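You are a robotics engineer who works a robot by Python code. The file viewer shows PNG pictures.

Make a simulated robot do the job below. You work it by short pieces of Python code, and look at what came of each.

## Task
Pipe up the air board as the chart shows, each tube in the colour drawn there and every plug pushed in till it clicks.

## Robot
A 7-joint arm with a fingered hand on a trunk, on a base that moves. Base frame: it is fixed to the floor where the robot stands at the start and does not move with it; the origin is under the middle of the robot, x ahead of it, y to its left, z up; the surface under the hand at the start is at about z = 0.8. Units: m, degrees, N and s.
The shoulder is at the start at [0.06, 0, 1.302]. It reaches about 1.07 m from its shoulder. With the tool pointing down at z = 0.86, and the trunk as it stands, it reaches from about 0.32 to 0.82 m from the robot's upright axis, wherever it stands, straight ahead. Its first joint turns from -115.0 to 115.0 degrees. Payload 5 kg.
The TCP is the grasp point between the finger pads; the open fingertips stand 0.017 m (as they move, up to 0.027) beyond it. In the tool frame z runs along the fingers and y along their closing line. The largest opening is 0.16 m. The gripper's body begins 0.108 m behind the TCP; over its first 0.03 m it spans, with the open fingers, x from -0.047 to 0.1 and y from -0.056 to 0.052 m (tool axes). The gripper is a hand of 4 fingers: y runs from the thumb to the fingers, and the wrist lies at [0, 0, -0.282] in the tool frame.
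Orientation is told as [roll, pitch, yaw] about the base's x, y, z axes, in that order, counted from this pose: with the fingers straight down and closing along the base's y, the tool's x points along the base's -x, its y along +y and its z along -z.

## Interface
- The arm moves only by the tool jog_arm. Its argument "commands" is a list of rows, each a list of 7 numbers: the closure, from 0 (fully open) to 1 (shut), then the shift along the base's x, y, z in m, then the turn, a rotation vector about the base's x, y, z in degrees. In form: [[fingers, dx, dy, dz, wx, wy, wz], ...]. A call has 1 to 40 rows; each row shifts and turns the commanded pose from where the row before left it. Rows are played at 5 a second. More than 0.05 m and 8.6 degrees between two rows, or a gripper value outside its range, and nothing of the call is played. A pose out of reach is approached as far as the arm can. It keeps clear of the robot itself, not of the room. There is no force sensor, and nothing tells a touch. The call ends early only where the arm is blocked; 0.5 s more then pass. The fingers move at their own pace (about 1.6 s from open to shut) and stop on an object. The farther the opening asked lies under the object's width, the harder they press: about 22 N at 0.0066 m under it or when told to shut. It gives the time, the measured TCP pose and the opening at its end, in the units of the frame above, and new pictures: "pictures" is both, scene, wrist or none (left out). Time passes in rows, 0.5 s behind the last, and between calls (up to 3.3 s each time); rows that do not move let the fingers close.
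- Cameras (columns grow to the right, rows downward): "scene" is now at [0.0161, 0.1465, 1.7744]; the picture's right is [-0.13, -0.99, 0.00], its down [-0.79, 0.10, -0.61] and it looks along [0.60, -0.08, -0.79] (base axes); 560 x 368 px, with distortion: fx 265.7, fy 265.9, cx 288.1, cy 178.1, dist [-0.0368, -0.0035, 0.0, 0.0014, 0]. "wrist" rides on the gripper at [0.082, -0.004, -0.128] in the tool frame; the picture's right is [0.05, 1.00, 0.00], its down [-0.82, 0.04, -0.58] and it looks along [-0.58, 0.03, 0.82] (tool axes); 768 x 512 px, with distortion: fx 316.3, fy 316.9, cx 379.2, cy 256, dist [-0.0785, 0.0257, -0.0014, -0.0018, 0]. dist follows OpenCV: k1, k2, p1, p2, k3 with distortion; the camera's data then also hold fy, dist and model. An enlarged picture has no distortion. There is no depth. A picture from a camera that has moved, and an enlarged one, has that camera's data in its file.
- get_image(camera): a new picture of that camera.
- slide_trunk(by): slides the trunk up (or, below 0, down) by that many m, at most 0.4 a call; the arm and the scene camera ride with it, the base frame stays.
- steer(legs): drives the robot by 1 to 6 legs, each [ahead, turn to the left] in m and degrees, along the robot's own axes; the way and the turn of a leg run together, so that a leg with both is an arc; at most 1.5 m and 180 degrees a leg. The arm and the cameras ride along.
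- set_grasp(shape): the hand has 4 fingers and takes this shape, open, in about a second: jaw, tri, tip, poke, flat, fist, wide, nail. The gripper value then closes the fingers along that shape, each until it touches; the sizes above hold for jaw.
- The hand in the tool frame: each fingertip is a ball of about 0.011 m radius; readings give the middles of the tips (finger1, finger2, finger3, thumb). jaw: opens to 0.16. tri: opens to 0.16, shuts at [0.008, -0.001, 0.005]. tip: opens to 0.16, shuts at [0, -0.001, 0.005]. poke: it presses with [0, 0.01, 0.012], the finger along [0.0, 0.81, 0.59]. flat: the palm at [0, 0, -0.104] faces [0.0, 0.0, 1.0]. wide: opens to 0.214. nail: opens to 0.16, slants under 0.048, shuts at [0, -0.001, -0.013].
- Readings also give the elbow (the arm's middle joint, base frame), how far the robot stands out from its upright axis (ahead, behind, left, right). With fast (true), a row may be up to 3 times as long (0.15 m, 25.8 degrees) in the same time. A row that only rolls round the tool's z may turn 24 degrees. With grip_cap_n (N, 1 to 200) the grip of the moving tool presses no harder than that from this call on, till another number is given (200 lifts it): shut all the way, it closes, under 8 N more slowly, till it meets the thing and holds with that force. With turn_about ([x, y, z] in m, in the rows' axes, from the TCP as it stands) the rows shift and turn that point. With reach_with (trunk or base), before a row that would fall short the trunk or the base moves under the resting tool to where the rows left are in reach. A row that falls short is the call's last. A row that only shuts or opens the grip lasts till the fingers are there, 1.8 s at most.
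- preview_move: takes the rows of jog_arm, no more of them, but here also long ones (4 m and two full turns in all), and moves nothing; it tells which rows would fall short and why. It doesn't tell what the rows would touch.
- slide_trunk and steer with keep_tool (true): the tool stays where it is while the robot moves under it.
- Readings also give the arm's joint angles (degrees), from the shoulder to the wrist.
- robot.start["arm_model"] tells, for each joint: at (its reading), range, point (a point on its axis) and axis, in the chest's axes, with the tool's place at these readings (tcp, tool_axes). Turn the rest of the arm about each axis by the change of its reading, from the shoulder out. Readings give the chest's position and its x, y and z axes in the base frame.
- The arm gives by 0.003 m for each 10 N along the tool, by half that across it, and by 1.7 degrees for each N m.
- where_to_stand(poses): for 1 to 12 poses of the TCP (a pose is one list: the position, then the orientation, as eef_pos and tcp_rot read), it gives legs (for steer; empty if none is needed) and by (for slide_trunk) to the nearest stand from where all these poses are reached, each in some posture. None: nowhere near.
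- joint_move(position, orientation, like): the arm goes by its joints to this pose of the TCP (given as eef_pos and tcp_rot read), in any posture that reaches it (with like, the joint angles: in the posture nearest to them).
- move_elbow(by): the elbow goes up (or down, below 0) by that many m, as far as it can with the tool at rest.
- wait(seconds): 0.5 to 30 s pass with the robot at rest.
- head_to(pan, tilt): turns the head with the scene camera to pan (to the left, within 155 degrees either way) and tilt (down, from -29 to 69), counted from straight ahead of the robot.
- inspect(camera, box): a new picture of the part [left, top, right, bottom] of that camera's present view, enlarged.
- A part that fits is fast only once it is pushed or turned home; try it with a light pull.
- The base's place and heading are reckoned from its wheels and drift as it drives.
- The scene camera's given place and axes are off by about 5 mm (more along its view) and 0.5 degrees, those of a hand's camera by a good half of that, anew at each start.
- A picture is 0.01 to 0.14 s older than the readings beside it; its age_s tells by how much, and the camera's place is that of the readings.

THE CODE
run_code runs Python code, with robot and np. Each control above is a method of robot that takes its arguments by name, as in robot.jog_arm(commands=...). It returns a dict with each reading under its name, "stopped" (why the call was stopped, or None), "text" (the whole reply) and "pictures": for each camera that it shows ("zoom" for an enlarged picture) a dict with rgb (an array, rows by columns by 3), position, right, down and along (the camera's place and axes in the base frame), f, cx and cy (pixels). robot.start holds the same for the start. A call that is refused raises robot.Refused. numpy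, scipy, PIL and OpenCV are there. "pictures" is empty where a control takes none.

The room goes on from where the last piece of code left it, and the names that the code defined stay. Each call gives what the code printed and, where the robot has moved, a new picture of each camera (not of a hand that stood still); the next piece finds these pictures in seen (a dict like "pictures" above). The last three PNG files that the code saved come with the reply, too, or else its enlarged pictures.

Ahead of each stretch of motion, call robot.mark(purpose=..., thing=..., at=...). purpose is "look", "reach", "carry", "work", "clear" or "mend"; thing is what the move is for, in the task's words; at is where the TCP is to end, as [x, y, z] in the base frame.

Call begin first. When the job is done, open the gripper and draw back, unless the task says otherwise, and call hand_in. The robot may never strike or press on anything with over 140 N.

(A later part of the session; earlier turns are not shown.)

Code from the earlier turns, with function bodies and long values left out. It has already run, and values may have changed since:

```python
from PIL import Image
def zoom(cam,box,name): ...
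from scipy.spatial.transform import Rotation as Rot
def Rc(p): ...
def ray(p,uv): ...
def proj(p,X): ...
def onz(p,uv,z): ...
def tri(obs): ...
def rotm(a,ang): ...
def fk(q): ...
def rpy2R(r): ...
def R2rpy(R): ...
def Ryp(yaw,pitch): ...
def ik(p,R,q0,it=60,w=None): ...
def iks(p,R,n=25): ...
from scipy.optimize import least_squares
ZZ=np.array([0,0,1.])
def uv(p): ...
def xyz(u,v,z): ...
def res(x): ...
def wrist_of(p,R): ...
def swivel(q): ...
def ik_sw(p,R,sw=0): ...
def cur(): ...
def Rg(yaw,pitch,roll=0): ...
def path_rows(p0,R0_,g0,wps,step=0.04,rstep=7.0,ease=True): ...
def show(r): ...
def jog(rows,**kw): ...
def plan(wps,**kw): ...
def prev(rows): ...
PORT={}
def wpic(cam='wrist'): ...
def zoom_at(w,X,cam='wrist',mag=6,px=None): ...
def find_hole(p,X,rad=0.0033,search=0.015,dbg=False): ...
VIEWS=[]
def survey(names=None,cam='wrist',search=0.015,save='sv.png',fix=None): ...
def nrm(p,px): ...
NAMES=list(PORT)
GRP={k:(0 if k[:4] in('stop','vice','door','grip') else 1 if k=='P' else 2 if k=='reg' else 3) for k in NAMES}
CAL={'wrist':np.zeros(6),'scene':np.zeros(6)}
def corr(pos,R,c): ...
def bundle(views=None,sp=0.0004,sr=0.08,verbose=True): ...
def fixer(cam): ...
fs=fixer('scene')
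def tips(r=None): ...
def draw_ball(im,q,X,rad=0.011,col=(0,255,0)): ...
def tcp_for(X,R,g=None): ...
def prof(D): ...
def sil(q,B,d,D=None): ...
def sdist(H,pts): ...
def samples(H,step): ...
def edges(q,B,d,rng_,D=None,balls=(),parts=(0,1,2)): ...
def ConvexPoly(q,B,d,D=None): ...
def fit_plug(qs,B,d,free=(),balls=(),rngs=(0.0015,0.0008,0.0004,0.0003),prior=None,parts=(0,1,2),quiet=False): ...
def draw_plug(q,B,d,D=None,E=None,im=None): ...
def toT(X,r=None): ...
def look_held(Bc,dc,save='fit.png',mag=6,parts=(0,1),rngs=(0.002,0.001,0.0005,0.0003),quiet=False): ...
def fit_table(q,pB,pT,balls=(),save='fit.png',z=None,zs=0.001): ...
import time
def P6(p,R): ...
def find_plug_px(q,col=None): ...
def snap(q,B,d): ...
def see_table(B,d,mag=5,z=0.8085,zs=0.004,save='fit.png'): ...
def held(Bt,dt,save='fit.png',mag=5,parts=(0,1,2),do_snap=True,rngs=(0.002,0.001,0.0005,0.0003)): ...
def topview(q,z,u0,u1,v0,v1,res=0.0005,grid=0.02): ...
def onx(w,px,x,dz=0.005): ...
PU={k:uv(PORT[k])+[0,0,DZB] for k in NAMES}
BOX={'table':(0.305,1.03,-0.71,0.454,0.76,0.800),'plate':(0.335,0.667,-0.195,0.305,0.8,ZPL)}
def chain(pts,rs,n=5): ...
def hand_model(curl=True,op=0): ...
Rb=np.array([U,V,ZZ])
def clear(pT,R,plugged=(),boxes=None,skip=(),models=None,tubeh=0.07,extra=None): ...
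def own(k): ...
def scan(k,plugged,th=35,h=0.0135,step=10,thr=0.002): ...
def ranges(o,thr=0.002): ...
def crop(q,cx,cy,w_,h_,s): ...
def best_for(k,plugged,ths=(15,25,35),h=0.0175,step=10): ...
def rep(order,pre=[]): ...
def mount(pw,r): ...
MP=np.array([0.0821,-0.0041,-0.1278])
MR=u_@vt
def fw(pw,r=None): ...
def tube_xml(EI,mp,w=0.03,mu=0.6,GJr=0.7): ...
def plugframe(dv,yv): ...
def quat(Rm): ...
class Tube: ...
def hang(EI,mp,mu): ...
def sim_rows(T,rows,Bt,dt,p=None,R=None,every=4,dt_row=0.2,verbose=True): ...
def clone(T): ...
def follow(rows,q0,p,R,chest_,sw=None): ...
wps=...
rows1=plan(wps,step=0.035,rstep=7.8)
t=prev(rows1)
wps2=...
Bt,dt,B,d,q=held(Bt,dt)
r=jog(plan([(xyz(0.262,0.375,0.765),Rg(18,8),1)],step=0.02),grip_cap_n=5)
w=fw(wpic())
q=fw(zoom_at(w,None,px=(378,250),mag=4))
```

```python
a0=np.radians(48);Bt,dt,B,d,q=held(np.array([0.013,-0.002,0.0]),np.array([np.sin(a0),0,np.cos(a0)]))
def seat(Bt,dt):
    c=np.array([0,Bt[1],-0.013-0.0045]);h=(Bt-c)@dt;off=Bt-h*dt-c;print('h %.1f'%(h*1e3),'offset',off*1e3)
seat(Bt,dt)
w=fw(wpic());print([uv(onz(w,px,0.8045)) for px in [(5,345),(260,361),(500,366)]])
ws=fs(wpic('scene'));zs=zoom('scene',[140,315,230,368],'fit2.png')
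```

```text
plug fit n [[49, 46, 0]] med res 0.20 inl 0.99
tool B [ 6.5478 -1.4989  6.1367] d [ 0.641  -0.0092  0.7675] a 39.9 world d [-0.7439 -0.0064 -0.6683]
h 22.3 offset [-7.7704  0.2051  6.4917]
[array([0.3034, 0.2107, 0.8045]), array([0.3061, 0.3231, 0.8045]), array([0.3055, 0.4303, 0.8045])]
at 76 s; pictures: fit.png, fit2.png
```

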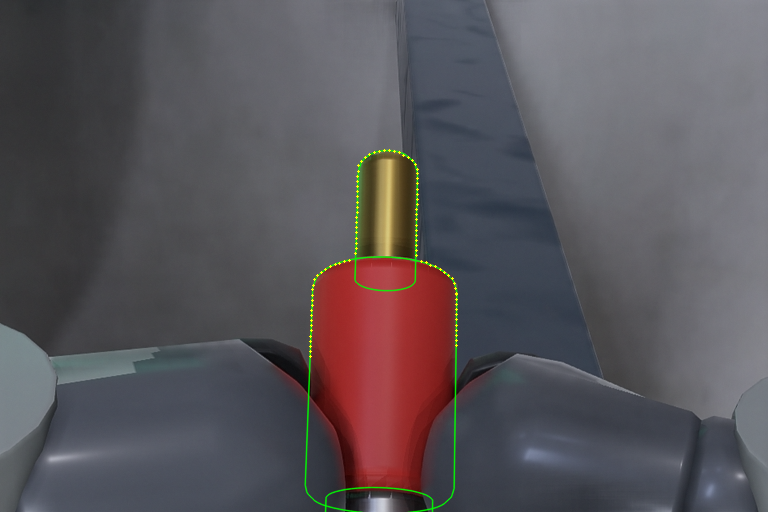

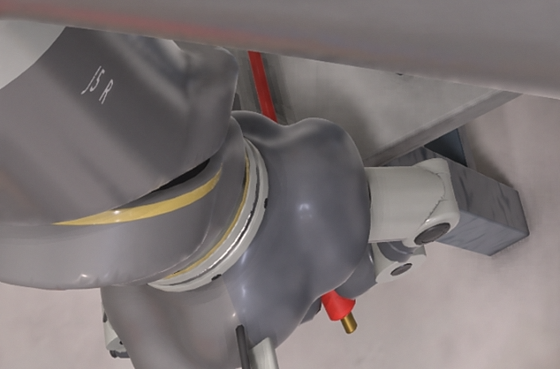

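```python
robot.mark(purpose='carry',thing='red plug to valve block P',at=list(map(float,PORT['P']+[0,0,0.02])))
print(ranges(scan('P',[],40,0.019)))
wps=[(xyz(0.262,0.372,0.86),Rg(20,0),1),(xyz(0.37,0.30,0.95),Rg(30,-22),1),(xyz(0.52,0.165,0.955),Rg(46,-38),1)]
rows=plan(wps,step=0.03,rstep=6);t=prev(rows)
if t.startswith('every'):
    r=jog([[1,0,0,0,0,0,0]]*2+rows,grip_cap_n=10);print(r['fingertips'])
    Bt,dt,B,d,q=held(Bt,dt);seat(Bt,dt)
```

```text
-150(2) -140(2) -130(6) -120(11) -110(12) -70(19) -60(17) -50(7) 30(10) 40(7) 50(3) 100(10) 110(3)
17 rows: would fall short: row 16, 17 (row 16: joint 4, 5 at its end (1 is at the shoulder); short by 0.004 m and 0.0 degrees; another posture of the arm reaches the last pose; with reach_with the robot looks for a place from which the rows are in reach)
fingertips at the last pose, as now bent (base frame): [[0.358, 0.371, 0.932], [0.43, 0.323, 0.962], [0.391, 0.406, 0.969], [0.45, 0.3, 0.965]]
at 76 s; pictures: scene, wrist
```

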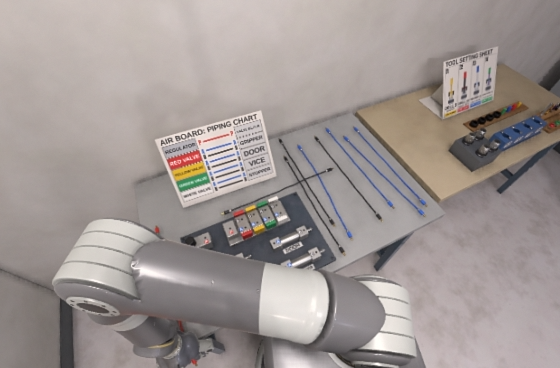

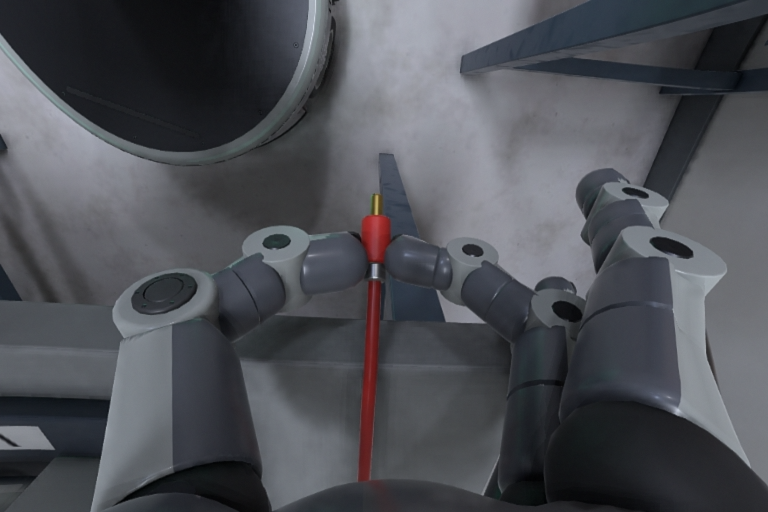

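```python
p,R=cur()
T3=Tube(np.array([0.25,0.378,0.8075]),np.array([-1,0,0.]),np.array([0,1.,0]),0.0009,0.004,mu=0.8);T3.rest(0.1);T3.go(Rb@(p+R@Bt),Rb@R@dt,Rb@R[:,1],1.0);T3.rest(0.3);print(T3.end())
Rin=Rg(-60+18,-40)
wps=[(xyz(0.262,0.372,0.86),Rg(16,2),1),(xyz(0.39,0.31,0.95),Rg(-10,-18),1),(xyz(0.53,0.18,0.955),Rg(-38,-38),1)]
rows=plan(wps,step=0.03,rstep=6);t=prev(rows)
T=clone(T3);pA,RA=sim_rows(T,rows,Bt,dt)
T.go(PU['P'],np.array([0,0,-1.]),Rb@Rin[:,1],2);T.rest(1);print(T.end());print(T.pts()[::2].round(3))
tp=T.pts();tp=np.vstack([tp[:-1]+(tp[1:]-tp[:-1])*s for s in(0,.33,.66)])
pT=PU['P']-Rb@Rin@(Bt+[0,0,0.0045]);print(clear(pT,Rin,skip=own('P'),extra=tp[tp[:,2]>0.91]))
```

```text
(array([0.755 , 0.3782, 0.8078]), array([0.999 , 0.0028, 0.0449]))
17 rows: every row is in reach
fingertips at the last pose, as now bent (base frame): [[0.492, 0.426, 0.932], [0.451, 0.35, 0.962], [0.53, 0.398, 0.969], [0.431, 0.328, 0.965]]
3 tcp [0.262 0.372 0.865] end [0.742 0.379 0.807] [ 1.    0.03 -0.  ]
7 tcp [0.345 0.333 0.938] end [0.75  0.377 0.807] [ 0.82  0.5  -0.27]
11 tcp [0.438 0.276 0.953] end [0.754 0.376 0.806] [ 0.45  0.81 -0.37]
15 tcp [0.52  0.192 0.955] end [0.755 0.374 0.807] [ 0.04  0.89 -0.46]
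final end [0.754 0.375 0.808] [-0.02  0.85 -0.53] top [0.598 0.183 1.042]
(array([0.7544, 0.3727, 0.8066]), array([-0.3774,  0.8971, -0.2298]))
[[0.592 0.116 0.89 ]
 [0.604 0.117 0.929]
 [0.635 0.12  0.957]
 [0.675 0.127 0.966]
 [0.714 0.138 0.96 ]
 [0.748 0.155 0.941]
 [0.773 0.176 0.916]
 [0.788 0.204 0.889]
 [0.794 0.236 0.863]
 [0.79  0.271 0.841]
 [0.78  0.308 0.825]
 [0.766 0.346 0.814]]
(np.float64(0.014447046185275168), 'f1', 'knob')
at 76 s; pictures: scene, wrist
```

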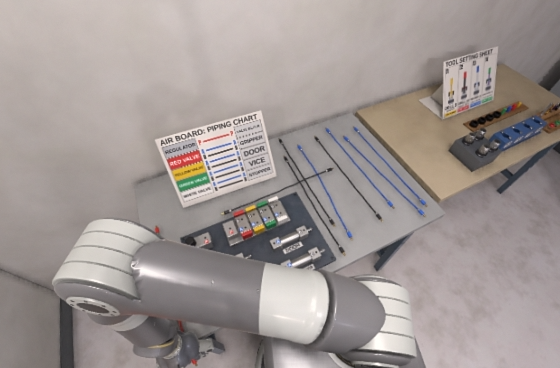

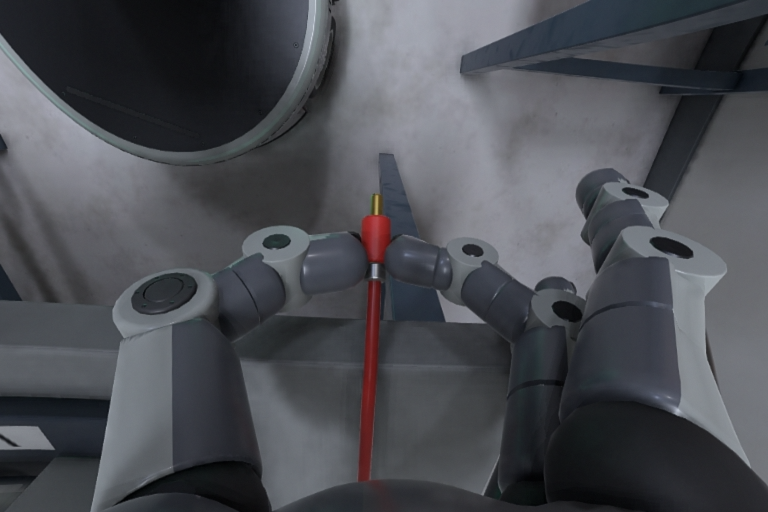

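```python
r=jog([[1,0,0,0,0,0,0]]*2+rows,grip_cap_n=10);print(r['fingertips'])
Bt,dt,B,d,q=held(Bt,dt);seat(Bt,dt)
v=survey(fix=fw,search=0.012)
```

```text
t 80.7 stop None uvz [0.53   0.1796 0.955 ] rot [-0.1, -38.0, -38.1] open 0.0043 q [-100.0, 55.7, -41.4, 112.6, -14.9, 38.3, 12.4] chest [0.0488, -0.0002, 1.2823]
[[0.0296, 0.0953, 0.0044], [0.0, 0.0119, -0.0109], [-0.0295, 0.0953, 0.0055], [0.0004, -0.0169, -0.0137]]
plug fit n [[51, 24, 0]] med res 0.39 inl 0.93
tool B [16.1209 -2.1893 -9.8034] d [0.6874 0.0203 0.726 ] a 43.4 world d [-0.037   0.0893 -0.9953]
h 16.7 offset [ 4.6617 -0.3388 -4.4048]
P d [-5.1819  4.0263] rad 3.44 rms 0.04 sc 0.60
redA d [-5.4273  4.4587] rad 3.36 rms 0.06 sc 0.52
yelA d [-5.6499  4.6289] rad 3.30 rms 0.06 sc 0.46
yelB d [-5.9791  4.7197] rad 3.25 rms 0.07 sc 0.41
grnA d [-5.9371  4.9871] rad 3.21 rms 0.08 sc 0.41
grnB d [-6.2568  5.0441] rad 3.27 rms 0.06 sc 0.42
reg d [-5.3523  4.0674] rad 3.49 rms 0.04 sc 0.52
stopB d [-4.8435  4.4738] rad 3.47 rms 0.05 sc 0.78
doorA d [-5.3215  5.0943] rad 3.38 rms 0.06 sc 0.75
doorB d [-5.9647  6.3381] rad 3.32 rms 0.05 sc 0.62
gripA d [-4.8857  5.4693] rad 3.41 rms 0.06 sc 0.73
gripB d [-5.3895  6.8356] rad 3.32 rms 0.07 sc 0.60
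at 81 s; pictures: scene, wrist, fit.png, sv.png
```

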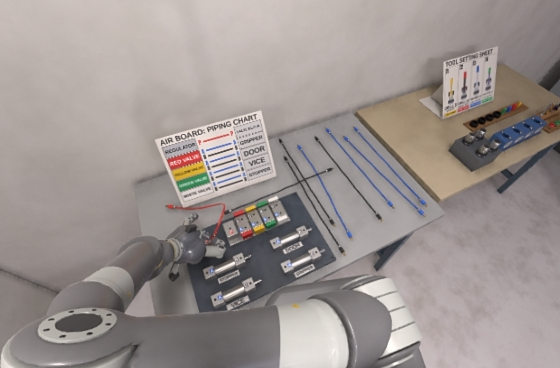

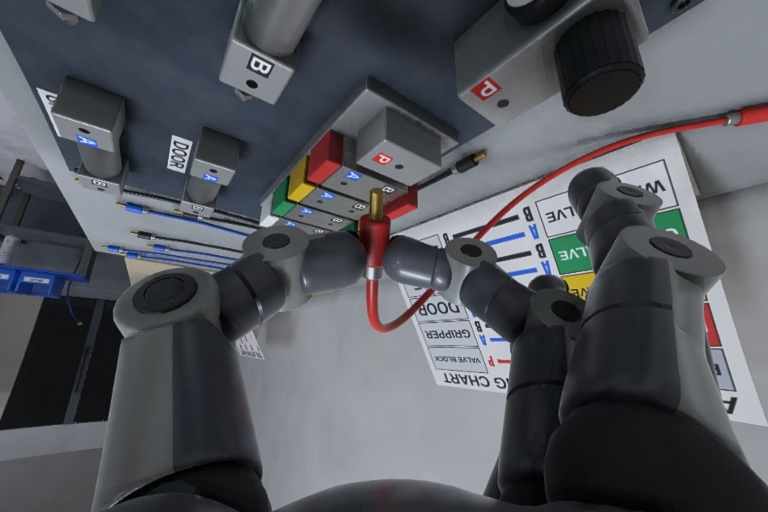

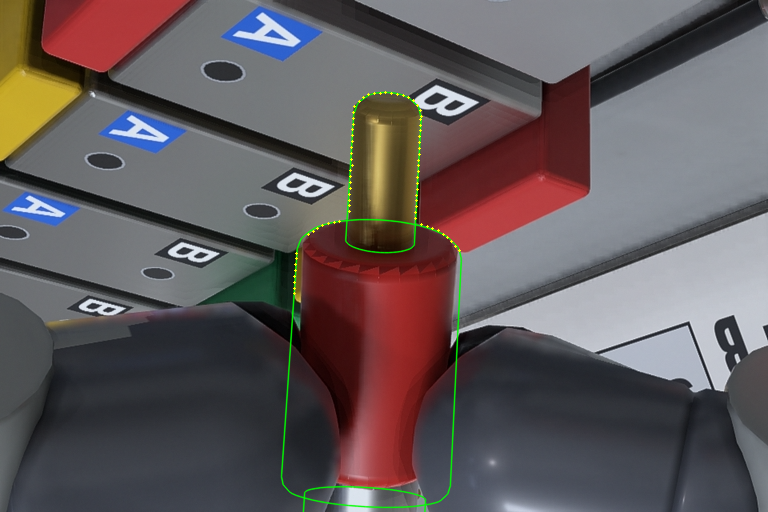

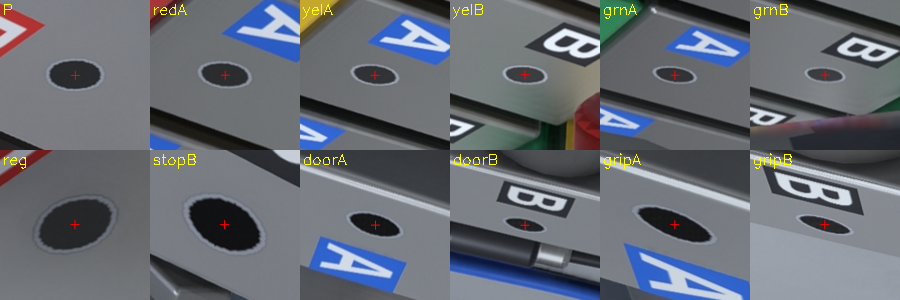

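```python
def score(q,B,d,balls):
    E=edges(q,B,d,0.0003,None,balls,(0,1,2));Hs=sil(q,B,d);sc=q['f']/((B-q['position'])@q['along'])
    return sum(float(np.exp(-(sdist(Hs[j],p_)/(sc*0.00007))**2).sum()) for j,p_ in E if len(p_))
def held(Bt=None,dt=None,save='fit.png',mag=5,angs=None,quiet=False):
    w=fw(wpic());p,R=cur();T=tips();balls=[(T[1]-0.003*R[:,2],0.0105),(T[3]-0.003*R[:,2],0.0125)]
    cands=[]
    if Bt is not None: cands.append((Bt,dt))
    for a_ in (angs if angs is not None else (30,50,70,90,110)):
        dd=np.array([np.sin(np.radians(a_)),0,np.cos(np.radians(a_))]);cands.append((np.array([0,-0.002,-0.010])+0.015*dd,dd))
    c0=cands[0] if Bt is not None else cands[len(cands)//2]
    q=fw(zoom_at(w,p+R@(c0[0]-0.002*c0[1]),mag=mag));best=None
    for b_,d_ in cands:
        try:
            B=snap(q,p+R@b_,R@d_);B,d,D,E=fit_plug([q],B,R@d_,balls=balls,rngs=(0.0015,0.001,0.0005,0.0003),quiet=True);s=score(q,B,d,balls)
        except Exception as ex: continue
        if best is None or s>best[0]: best=(s,B,d,E)
    s,B,d,E=best
    if save: Image.fromarray(draw_plug(q,B,d,None,E[0])).save(save)
    Bt=R.T@(B-p);dt=R.T@d
    if not quiet: print('score %.0f'%s,'tool B',(Bt*1e3).round(1),'d',dt,'a %.1f'%np.degrees(np.arctan2(dt[0],dt[2])),'world d',uv(d))
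    return Bt,dt,B,d,q
t0=time.time();Bt,dt,B,d,q=held();seat(Bt,dt);print(time.time()-t0)
for v_ in VIEWS:
    v_.setdefault('stand',0 if v_['r']['clock']<28 else 1)
    if v_['cam']=='wrist':
        R_=rpy2R(v_['r']['tcp_rot']);v_['pos2']=np.array(v_['r']['eef_pos'])+R_@MP;v_['R2']=R_@MR
STAND={0:np.zeros(4)}
def bundle(sp=0.0007,sr=0.12,verbose=True,use='avg'):
    views=[v for v in VIEWS if len(v['obs'])];ns=max(v['stand'] for v in views)
    n=len(NAMES);x0=np.r_[CAL['wrist'],CAL['scene'],[np.mean([PORT0[k][2] for k in NAMES if GRP[k]==g]) for g in range(4)],np.array([PORT0[k][:2] for k in NAMES]).ravel(),np.zeros(4*ns),np.zeros(6*len(views))]
    def un(x):
        P={k:np.r_[x[16+2*i:18+2*i],x[12+GRP[k]]] for i,k in enumerate(NAMES)};return P,np.vstack([np.zeros(4),x[16+2*n:16+2*n+4*ns].reshape(-1,4)]),x[16+2*n+4*ns:].reshape(-1,6)
    def f(x):
        P,S,D=un(x);out=[x[:3]/0.003,x[3:6]/np.radians(0.3),x[6:9]/0.006,x[9:12]/np.radians(0.5),(np.diff(S,axis=0)/[0.003,0.003,0.0003,0.005]).ravel()]
        for v,d in zip(views,D):
            pos,R=v['pos'],v['R']
            if v['cam']=='wrist' and use!='pic':
                if use=='eef': pos,R=v['pos2'],v['R2']
                else: pos=(pos+v['pos2'])/2;R=Rot.from_matrix(np.array([R,v['R2']])).mean().as_matrix()
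            pos,R=corr(pos,R,x[:6] if v['cam']=='wrist' else x[6:12]);pos,R=corr(pos,R,d)
            c=(moved(np.array([P[k] for k in v['obs']]),S[v['stand']])-pos)@R
            out+=[((c[:,:2]/c[:,2:]-np.array(list(v['obs'].values())))/0.0003).ravel(),d[:3]/sp,d[3:]/np.radians(sr)]
        return np.concatenate(out)
    s=least_squares(f,x0,x_scale=1e-3,loss='soft_l1',f_scale=2.5);P,S,D=un(s.x)
    sd=np.sqrt(np.diag(np.linalg.inv(s.jac.T@s.jac)))
    print(use,'cost',round(2*s.cost,1),'n',len(s.fun)-len(s.x),'wrist',(s.x[:3]*1e3).round(1),np.degrees(s.x[3:6]).round(2),'sd',(sd[:3]*1e3).round(1),'z',s.x[12:16],(sd[12]*1e3).round(1),'stand',(S[-1]*1e3).round(1))
    return s.x,P,S,D
def moved(X,s):
    c=np.array([0.5,0.15,0]);return (X-c)@rotm(ZZ,s[3]).T+c+s[:3]
PORT0={k:v.copy() for k,v in PORT.items()}
for use in('pic','eef','avg'): x,P,S,D=bundle(use=use)
```

```text
score 76 tool B [12.9 -2.1 -3.4] d [0.987  0.0089 0.1608] a 80.7 world d [-0.3714  0.5682 -0.7343]
h 15.0 offset [-1.9097 -0.1337 11.7318]
9.605875253677368
pic cost 16.5 n 82 wrist [ 1.5 -0.1  4.4] [-0.26 -0.1   0.04] sd [1.8 1.5 1.6] z [0.8503 0.8603 0.8603 0.8603] 2.0 stand [-1.8  2.8 -0.  -1.3]
eef cost 17.9 n 82 wrist [ 1.2 -0.3  2.9] [-0.29 -0.09  0.08] sd [1.8 1.5 1.5] z [0.8515 0.8616 0.8616 0.8616] 1.9 stand [-2.9  1.   0.  -0.6]
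avg cost 15.1 n 82 wrist [ 1.4 -0.2  3.7] [-0.27 -0.1   0.06] sd [1.8 1.5 1.5] z [0.8509 0.861  0.8609 0.861 ] 2.0 stand [-2.3  1.9 -0.  -1. ]
at 81 s; pictures: fit.png
```

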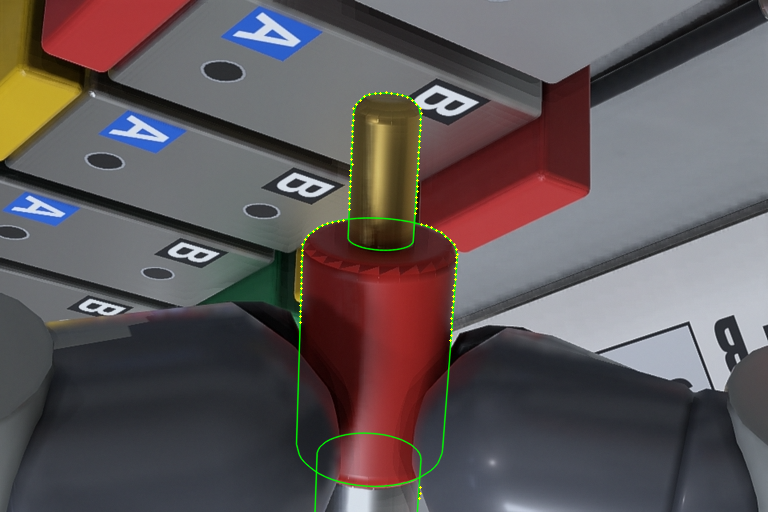

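```python
x,P,S,D=bundle(use='avg');CAL['wrist']=x[:6];CAL['scene']=x[6:12];PORT0.update(P)
def set_stand(s):
    for k in NAMES: PORT[k]=moved(PORT0[k],s)
set_stand(S[-1]);CURST=1
for k in NAMES: print(k,uv(PORT[k]),PU[k])
for oh in(0.06,0.075,0.09):
    T=Tube(np.array([0.305-oh-0.013,0.378,0.8075]),np.array([-1,0,0.]),np.array([0,1.,0]),0.0009,0.004,mu=0.8)
    T=Tube(np.array([0.305-oh-0.013+0.5195,0.378,0.8075]),np.array([1,0,0.]),np.array([0,1.,0]),0.0009,0.004,mu=0.8);T.rest(1.5);print(oh,T.end())
robot.mark(purpose='mend',thing='red plug: hang it over the table edge to pinch it anew',at=list(map(float,xyz(0.235,0.375,0.78))))
wps=[(xyz(0.42,0.30,0.94),Rg(-12,-20),1),(xyz(0.28,0.372,0.86),Rg(15,-12),1),(xyz(0.232,0.378,0.80),Rg(18,-18),1)]
rows=plan(wps,step=0.03,rstep=6);t=prev(rows)
```

```text
avg cost 15.1 n 82 wrist [ 1.4 -0.2  3.7] [-0.27 -0.1   0.06] sd [1.8 1.5 1.5] z [0.8509 0.861  0.8609 0.861 ] 2.0 stand [-2.3  1.9 -0.  -1. ]
P [0.5919 0.1203 0.861 ] [0.5924 0.1162 0.8599]
redA [0.5704 0.0676 0.861 ] [0.5709 0.0636 0.8599]
redB [0.6082 0.0671 0.861 ] [0.6088 0.0632 0.8599]
yelA [0.5699 0.0197 0.861 ] [0.5705 0.0158 0.8599]
yelB [0.6078 0.0192 0.861 ] [0.6083 0.0153 0.8599]
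grnA [ 0.5694 -0.0282  0.861 ] [ 0.57   -0.0321  0.8599]
grnB [ 0.6073 -0.0286  0.861 ] [ 0.6078 -0.0324  0.8599]
whtA [ 0.5688 -0.0761  0.861 ] [ 0.5695 -0.0799  0.8599]
whtB [ 0.6068 -0.0765  0.861 ] [ 0.6074 -0.0803  0.8599]
reg [0.5958 0.214  0.8609] [0.5961 0.2097 0.8605]
stopA [0.4734 0.2452 0.8509] [0.4741 0.2408 0.8499]
stopB [0.4722 0.1235 0.8509] [0.4729 0.1194 0.8499]
viceA [0.3787 0.2461 0.8509] [0.3796 0.2417 0.8499]
viceB [0.3774 0.1244 0.8509] [0.3782 0.1203 0.8499]
doorA [ 0.4708 -0.0042  0.8509] [ 0.4716 -0.0081  0.8499]
doorB [ 0.4695 -0.1259  0.8509] [ 0.4703 -0.1296  0.8499]
gripA [ 0.3761 -0.0032  0.8509] [ 0.3769 -0.0071  0.8499]
gripB [ 0.3748 -0.1249  0.8509] [ 0.3757 -0.1287  0.8499]
0.06 (array([0.2333, 0.378 , 0.7901]), array([-0.9817,  0.    , -0.1902]))
0.075 (array([0.2201, 0.378 , 0.7807]), array([-0.9597, -0.    , -0.281 ]))
0.09 (array([0.2084, 0.378 , 0.7687]), array([-0.9258,  0.    , -0.3781]))
15 rows: every row is in reach
fingertips at the last pose, as now bent (base frame): [[0.049, 0.515, 0.785], [0.097, 0.443, 0.809], [0.103, 0.532, 0.803], [0.105, 0.415, 0.811]]
at 81 s; pictures: scene, wrist
```

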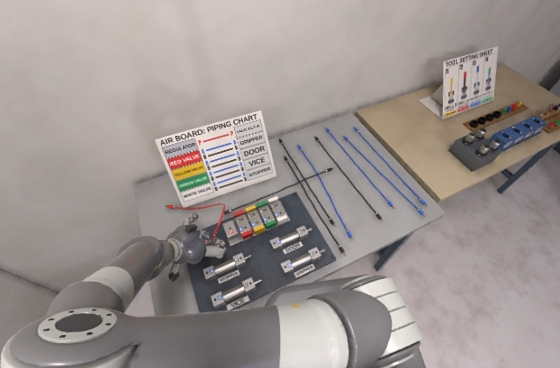

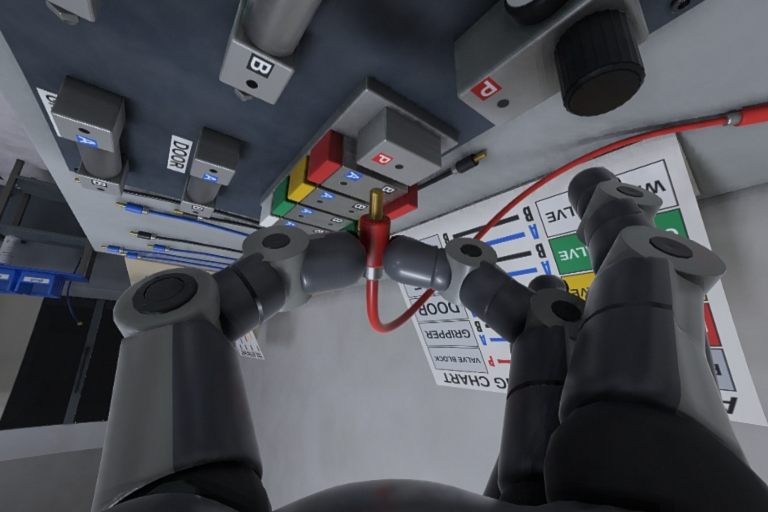

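```python
for k in NAMES: PU[k]=uv(PORT[k])
Bt,dt,B,d,q=held(Bt,dt,angs=[])
Rr=Rg(18,-11);Brel=xyz(0.212,0.378,0.774);pr_=Brel-Rr@Bt
wps=[(xyz(0.42,0.30,0.94),Rg(-12,-20),1),(xyz(0.28,0.372,0.86),Rg(15,-12),1),(pr_,Rr,1)]
rows=plan(wps,step=0.03,rstep=6);t=prev(rows)
if t.startswith('every'):
    r=jog(rows);Bt,dt,B,d,q=held(Bt,dt,angs=[60,100]);print(uv(B))
```

```text
score 79 tool B [12.4 -1.1 -0.1] d [0.9864 0.0092 0.1641] a 80.6 world d [-0.3697  0.5663 -0.7366]
16 rows: every row is in reach
fingertips at the last pose, as now bent (base frame): [[0.04, 0.513, 0.765], [0.09, 0.442, 0.785], [0.096, 0.531, 0.775], [0.099, 0.414, 0.788]]
t 86.8 stop None uvz [0.2253 0.3808 0.7716] rot [0.2, -11.3, 17.8] open 0.0047 q [-86.7, 61.5, 12.6, 116.1, -97.2, 25.3, 68.4] chest [0.0497, 0.0003, 1.2812]
score 90 tool B [12.3 -1.2  0.2] d [0.986  0.0158 0.1658] a 80.5 world d [-0.9344  0.0196 -0.3557]
[0.2133 0.3796 0.769 ]
at 87 s; pictures: scene, wrist, fit.png
```

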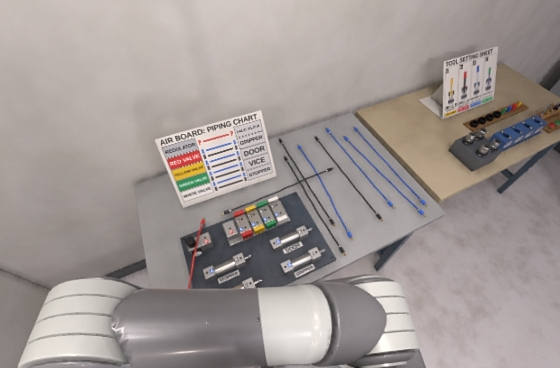

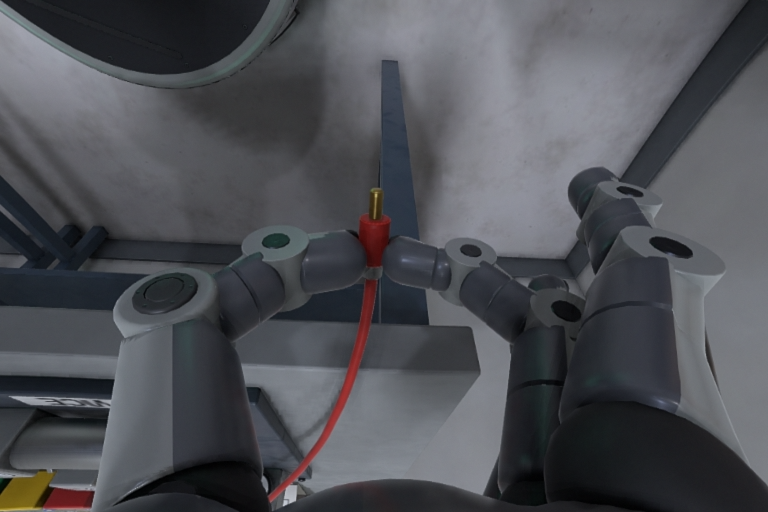

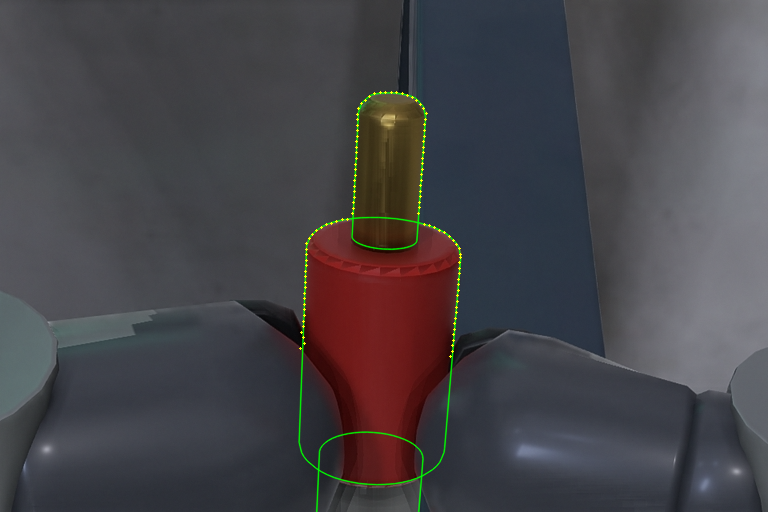

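```python
zs=fs(zoom('scene',[150,200,270,300],'fit2.png'));zw=fw(zoom('wrist',[200,330,440,512],'fit3.png'))
for z in(0.805,0.83,0.865): print(z,[uv(onz(zs,px,z))[:2].round(3).tolist() for px in [(262,70),(250,110),(235,170),(220,250),(212,320)]])
```

```text
0.805 [[0.708, 0.2], [0.666, 0.225], [0.606, 0.257], [0.53, 0.291], [0.468, 0.314]]
0.83 [[0.692, 0.198], [0.651, 0.222], [0.593, 0.253], [0.519, 0.287], [0.459, 0.309]]
0.865 [[0.67, 0.195], [0.631, 0.218], [0.574, 0.248], [0.504, 0.28], [0.445, 0.302]]
at 87 s; pictures: fit2.png, fit3.png
```

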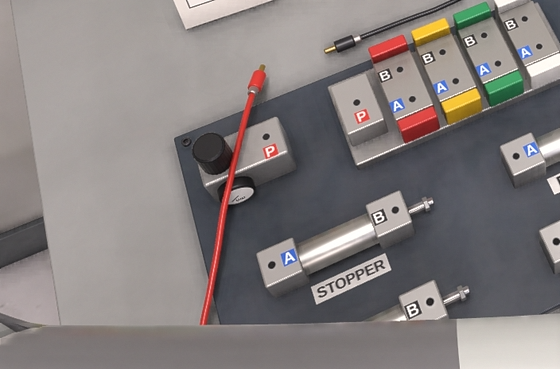

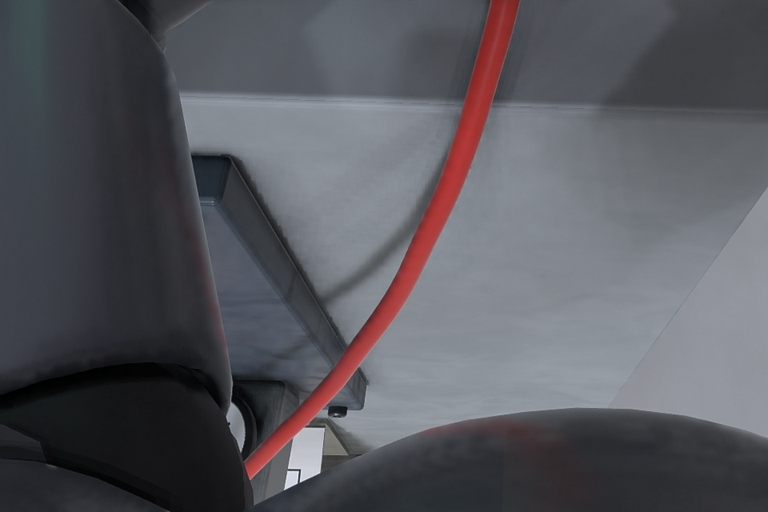

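```python
r=jog([[0.93,0,0,0,0,0,0],[0.88,0,0,0,0,0,0],[0.78,0,0,0,0,0,0]]+[[0.78,0,0,0,0,0,0]]*3)
w=fw(wpic());q=fw(zoom_at(w,None,px=(378,250),mag=3));Image.fromarray(q['rgb']).save('zp2.png')
```

```text
t 89.7 stop None uvz [0.2255 0.3808 0.7717] rot [0.2, -11.3, 17.8] open 0.0344 q [-86.6, 61.4, 12.6, 116.1, -97.1, 25.3, 68.3] chest [0.0494, 0.0003, 1.2812]
at 90 s; pictures: scene, wrist, zp2.png
```

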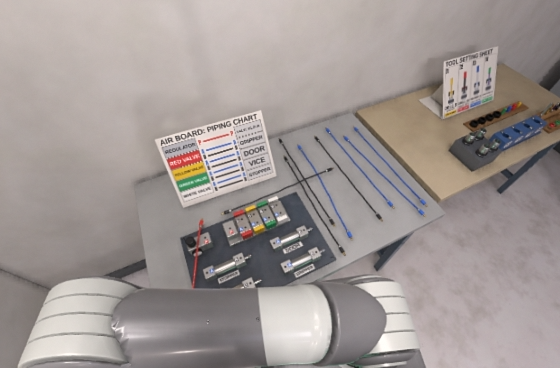

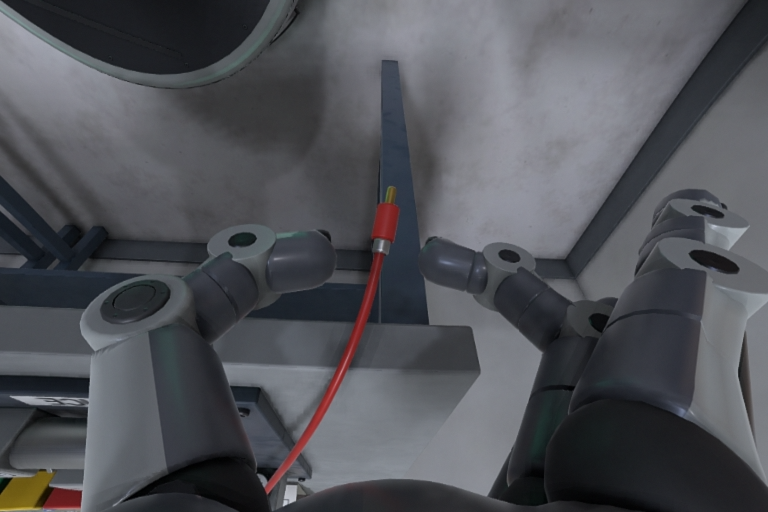

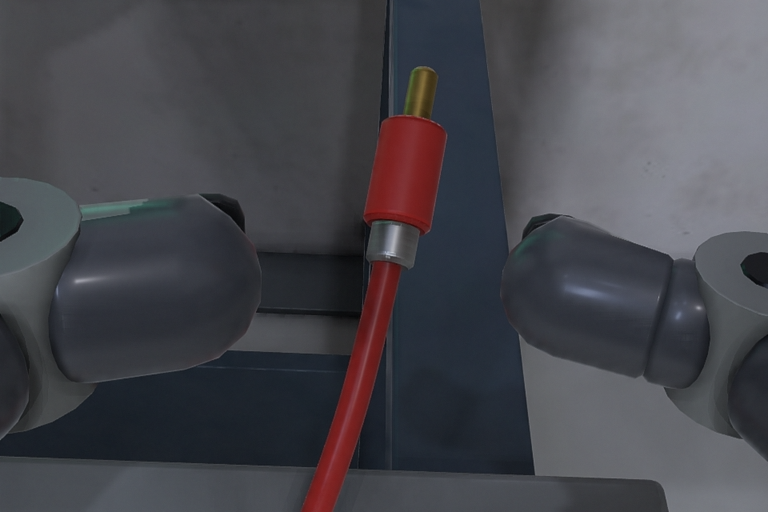

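```python
def hand_balls():
    T=tips();R=cur()[1];return [(T[1]-0.002*R[:,2],0.0108),(T[3]-0.002*R[:,2],0.0128)]
def see_free(B,d,mag=5,tilts=(0,),save='fit.png',depths=(0,),quiet=False):
    w=fw(wpic());q=fw(zoom_at(w,B-0.007*d,mag=mag));balls=hand_balls();best=None
    for t_ in tilts:
      for dz in depths:
        los=B-q['position'];los/=np.linalg.norm(los);ax=np.cross(d,los);ax/=np.linalg.norm(ax);dd=rotm(ax,np.radians(t_))@d
        try:
            b_=snap(q,B+dz*los,dd);b_,dd,D,E=fit_plug([q],b_,dd,balls=balls,rngs=(0.002,0.001,0.0005,0.0003),quiet=True);s=score(q,b_,dd,balls)
        except Exception as ex: continue
        if best is None or s>best[0]: best=(s,b_,dd,E)
    s,B,d,E=best
    if save: Image.fromarray(draw_plug(q,B,d,None,E[0])).save(save)
    if not quiet: print('score %.0f'%s,'B',uv(B),'d',uv(d),'yaw %.1f droop %.1f'%(np.degrees(np.arctan2(-d[1],-d[0])),np.degrees(np.arcsin(-d[2]))))
    return B,d,q
def from_px(q,pB,pT,wpx):
    dep=0.014*q['f']/wpx;o,a_=ray(q,pB);o,b_=ray(q,pT);B=o+a_*dep/(a_@q['along']);T=o+b_*dep/(b_@q['along']);return B,(T-B)/np.linalg.norm(T-B)
B,d=from_px(q,(414,124),(424,70),69)
B,d,q=see_free(B,d,tilts=(-15,0,15))
BC=np.array([0,-0.0012,-0.0135])   # between the two tip balls, tool frame
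def grasp_pose(B,d,a=32,h=0.016,off=0.0,roll=0):
    """tool pose with the closing line level and the plug at angle a from tool z, pin on the camera side"""
    y=np.cross(d,ZZ);y/=np.linalg.norm(y);y=rotm(d,np.radians(-roll))@y;n=np.cross(y,d);a=np.radians(a)
    z=np.cos(a)*d-np.sin(a)*n;R=np.array([np.cross(y,z),y,z]).T
    return B-h*d-off*n-R@BC,R
pg,Rgp=grasp_pose(B,d);print(uv(pg),R2rpy(Rgp),Rgp.T@d,clear(uv(pg),Rgp))
```

```text
score 144 B [0.2434 0.3884 0.7228] d [-0.53    0.1515 -0.8343] yaw 2.1 droop 56.5
[0.2519 0.3872 0.7226] [0.     1.4532 2.0532] [ 0.5299 -0.      0.848 ] (np.float64(-0.012047438349442382), 'f3', 'table')
at 90 s; pictures: fit.png
```

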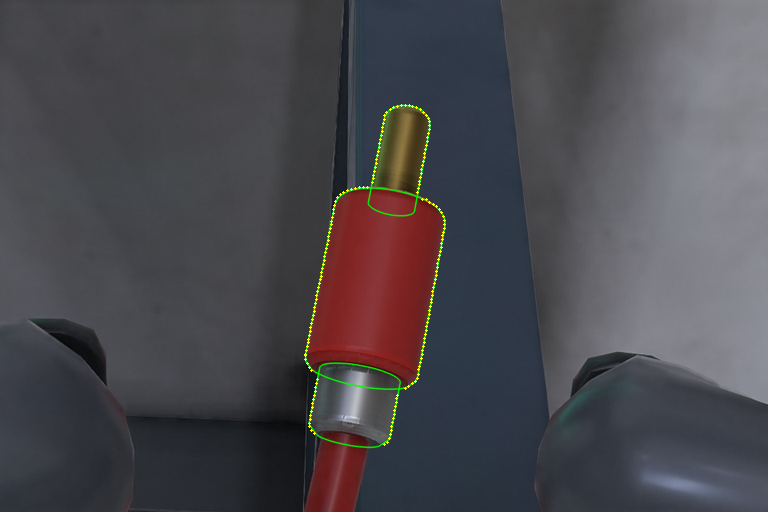

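```python
w=fw(wpic());print('edge',[uv(onz(w,px,0.8005)) for px in [(5,352),(260,364),(478,371)]])
BOX['table']=(0.305,1.03,-0.71,0.447,0.765,0.800)
for a_ in(25,32,40):
    print(a_,[(ro,round(clear(uv(pp),RR)[0]*1e3),R2rpy(RR).round(0).tolist()) for ro in(-30,-15,0,15,30,45) for pp,RR in[grasp_pose(B,d,a_,roll=ro)]])
```

```text
edge [array([0.3003, 0.1643, 0.8005]), array([0.3012, 0.3159, 0.8005]), array([0.3033, 0.4454, 0.8005])]
25 [(-30, -26, [-16.0, 5.0, -25.0]), (-15, -25, [-8.0, 7.0, -12.0]), (0, -16, [0.0, 8.0, 2.0]), (15, -3, [8.0, 7.0, 16.0]), (30, 11, [16.0, 5.0, 29.0]), (45, 7, [23.0, 0.0, 42.0])]
32 [(-30, -26, [-16.0, -2.0, -23.0]), (-15, -21, [-8.0, 1.0, -11.0]), (0, -10, [0.0, 1.0, 2.0]), (15, 4, [8.0, 1.0, 15.0]), (30, 16, [16.0, -2.0, 27.0]), (45, 12, [23.0, -6.0, 39.0])]
40 [(-30, -23, [-16.0, -10.0, -21.0]), (-15, -15, [-8.0, -7.0, -9.0]), (0, -5, [0.0, -7.0, 2.0]), (15, 10, [8.0, -7.0, 14.0]), (30, 23, [16.0, -10.0, 25.0]), (45, 18, [24.0, -14.0, 36.0])]
at 90 s; pictures: none, as the robot has not moved
```

```python
pg,Rgp=grasp_pose(B,d,32,roll=22);print(clear(uv(pg),Rgp))
robot.mark(purpose='reach',thing='red plug hanging at the edge',at=list(map(float,pg)))
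rows=plan([(pg-0.02*Rgp[:,2],Rgp,0.80),(pg-0.001*Rgp[:,2],Rgp,0.83)],step=0.015,rstep=4);t=prev(rows)
if t.startswith('every'):
    r=jog(rows);B,d,q=see_free(B,d,tilts=(0,));p,R=cur()
    def seat(Bt,dt):
        h=(Bt-BC)@dt;off=Bt-h*dt-BC;print('a %.1f'%np.degrees(np.arctan2(dt[0],dt[2])),'skew %.1f'%np.degrees(np.arcsin(dt[1])),'h %.1f'%(h*1e3),'offset',(off*1e3).round(1))
    seat(toT(B),R.T@d)
```

```text
(np.float64(0.010058096673344733), 'f3', 'table')
7 rows: every row is in reach
fingertips at the last pose, as now bent (base frame): [[0.048, 0.548, 0.766], [0.11, 0.471, 0.744], [0.105, 0.569, 0.765], [0.13, 0.417, 0.734]]
t 91.5 stop None uvz [0.2521 0.3898 0.7269] rot [11.8, -0.4, 20.9] open 0.0266 q [-63.9, 70.9, 21.2, 115.5, -144.4, 22.3, 92.2] chest [0.0496, 0.0002, 1.2816]
score 129 B [0.2433 0.3884 0.724 ] d [-0.5153  0.1494 -0.8439] yaw 1.8 droop 57.5
a 30.9 skew -0.0 h 18.3 offset [-0.5 -0.3  0.3]
at 91 s; pictures: scene, wrist, fit.png
```

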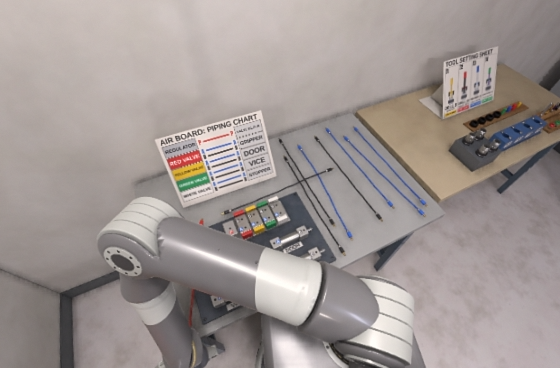

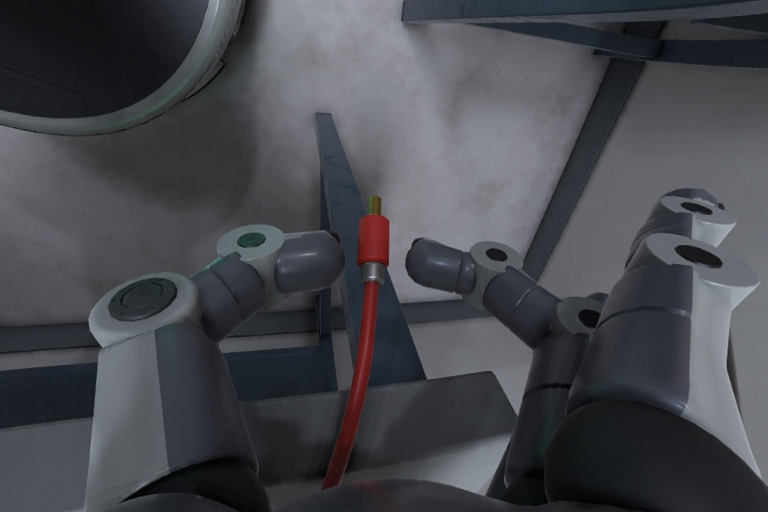

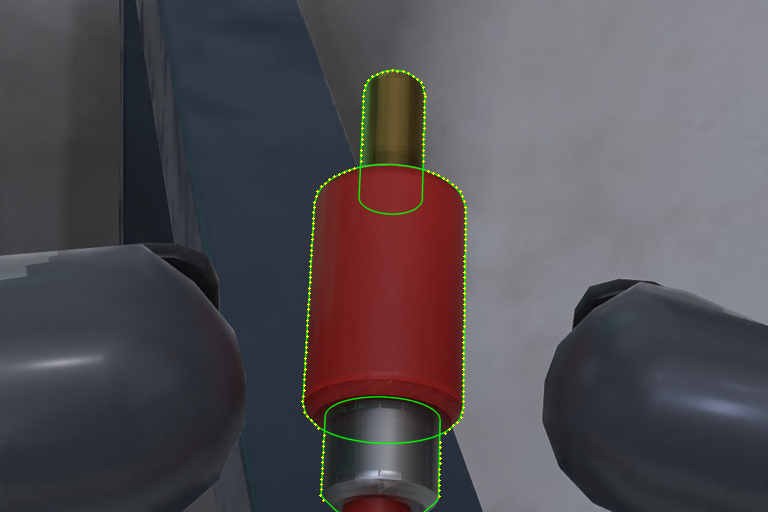

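```python
BC=np.array([-0.003,-0.0012,-0.0143])
p,R=cur();n=np.cross(R[:,1],d);tgt=B-0.016*d+0.0005*n-R@BC;print((R.T@(tgt-p))*1e3)
r=jog(plan([(tgt,R,0.87)]));B,d,q=see_free(B,d);p,R=cur();seat(toT(B),R.T@d)
r=jog([[1,0,0,0,0,0,0]]*4,grip_cap_n=6);print(r['fingertips']);Bt,dt,B,d,q=held(toT(B),R.T@d,angs=[],save='fit2.png');seat(Bt,dt)
```

```text
[ 4.1013 -0.2969  2.8672]
t 92.2 stop None uvz [0.2465 0.3891 0.7224] rot [11.8, -0.4, 20.9] open 0.0216 q [-63.9, 71.6, 21.6, 115.5, -144.8, 23.2, 92.2] chest [0.0495, 0.0003, 1.2815]
score 129 B [0.2432 0.3889 0.7231] d [-0.5159  0.1493 -0.8436] yaw 1.9 droop 57.5
a 30.9 skew -0.0 h 14.9 offset [-1.3  1.3  0.8]
t 94.0 stop None uvz [0.2468 0.3892 0.7225] rot [11.8, -0.4, 20.9] open 0.0086 q [-63.9, 71.5, 21.6, 115.5, -144.8, 23.2, 92.2] chest [0.0495, 0.0003, 1.2815]
[[0.0297, 0.1007, 0.0025], [0.0, 0.0147, -0.0118], [-0.0305, 0.0991, 0.0018], [0.0004, -0.0183, -0.0136]]
score 72 tool B [ 3.6 -0.2 -0.9] d [ 0.5081 -0.0081  0.8612] a 30.5 world d [-0.5101  0.1426 -0.8482]
a 30.5 skew -0.5 h 14.9 offset [-0.9  1.2  0.6]
at 94 s; pictures: scene, wrist, fit.png, fit2.png
```

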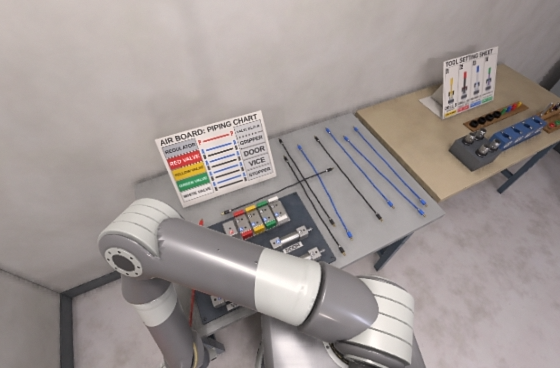

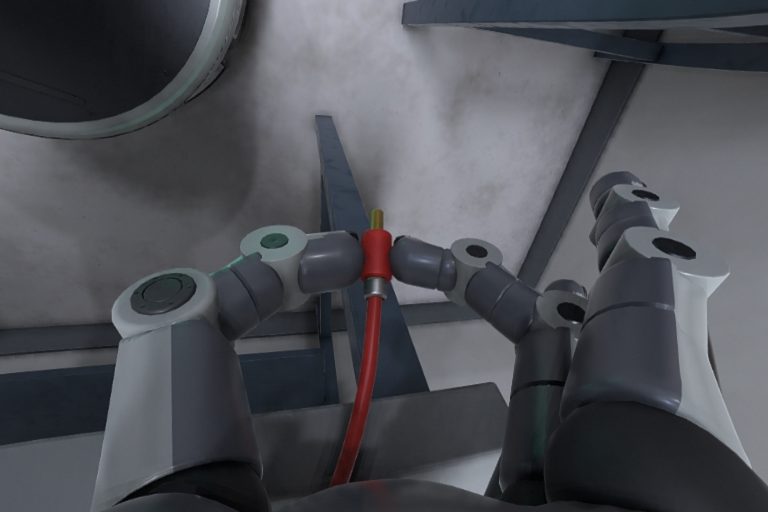

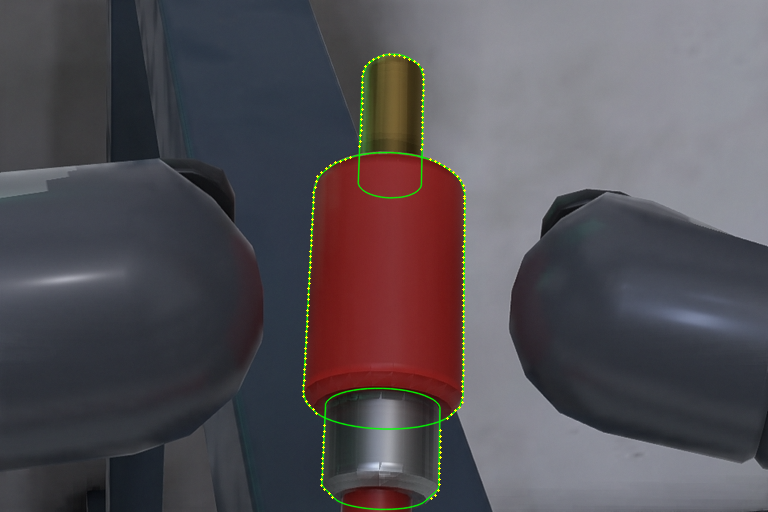

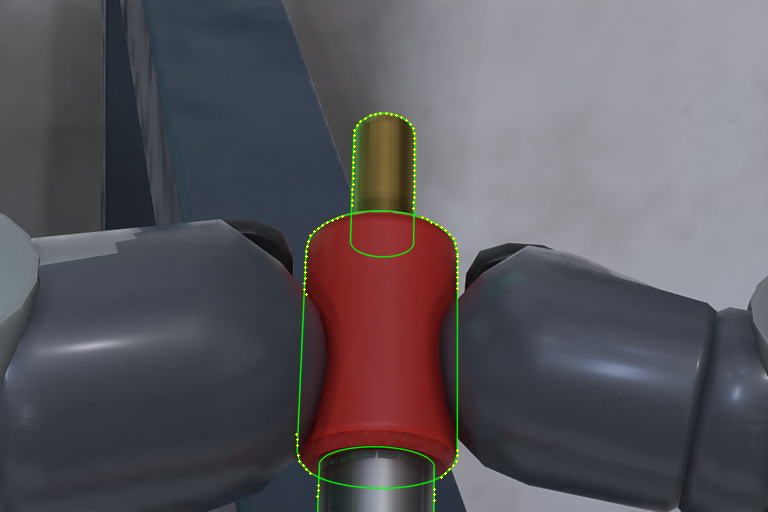

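```python
r=jog([[1,0,0,0,0,0,0]]*4,grip_cap_n=22);print(r['fingertips']);Bt,dt,B,d,q=held(Bt,dt,angs=[],save='fit2.png');seat(Bt,dt)
```

```text
t 94.9 stop None uvz [0.2467 0.3892 0.7224] rot [11.8, -0.4, 20.9] open 0.0074 q [-63.9, 71.6, 21.6, 115.5, -144.8, 23.2, 92.2] chest [0.0495, 0.0003, 1.2815]
[[0.0307, 0.0943, 0.0049], [0.0, 0.0135, -0.0129], [-0.0307, 0.0959, 0.0034], [-0.0011, -0.0172, -0.0153]]
score 61 tool B [ 3.6 -0.5 -1.7] d [ 0.51   -0.0273  0.8597] a 30.7 world d [-0.511   0.1234 -0.8507]
a 30.7 skew -1.6 h 14.2 offset [-0.7  1.1  0.4]
at 95 s; pictures: scene, wrist, fit2.png
```

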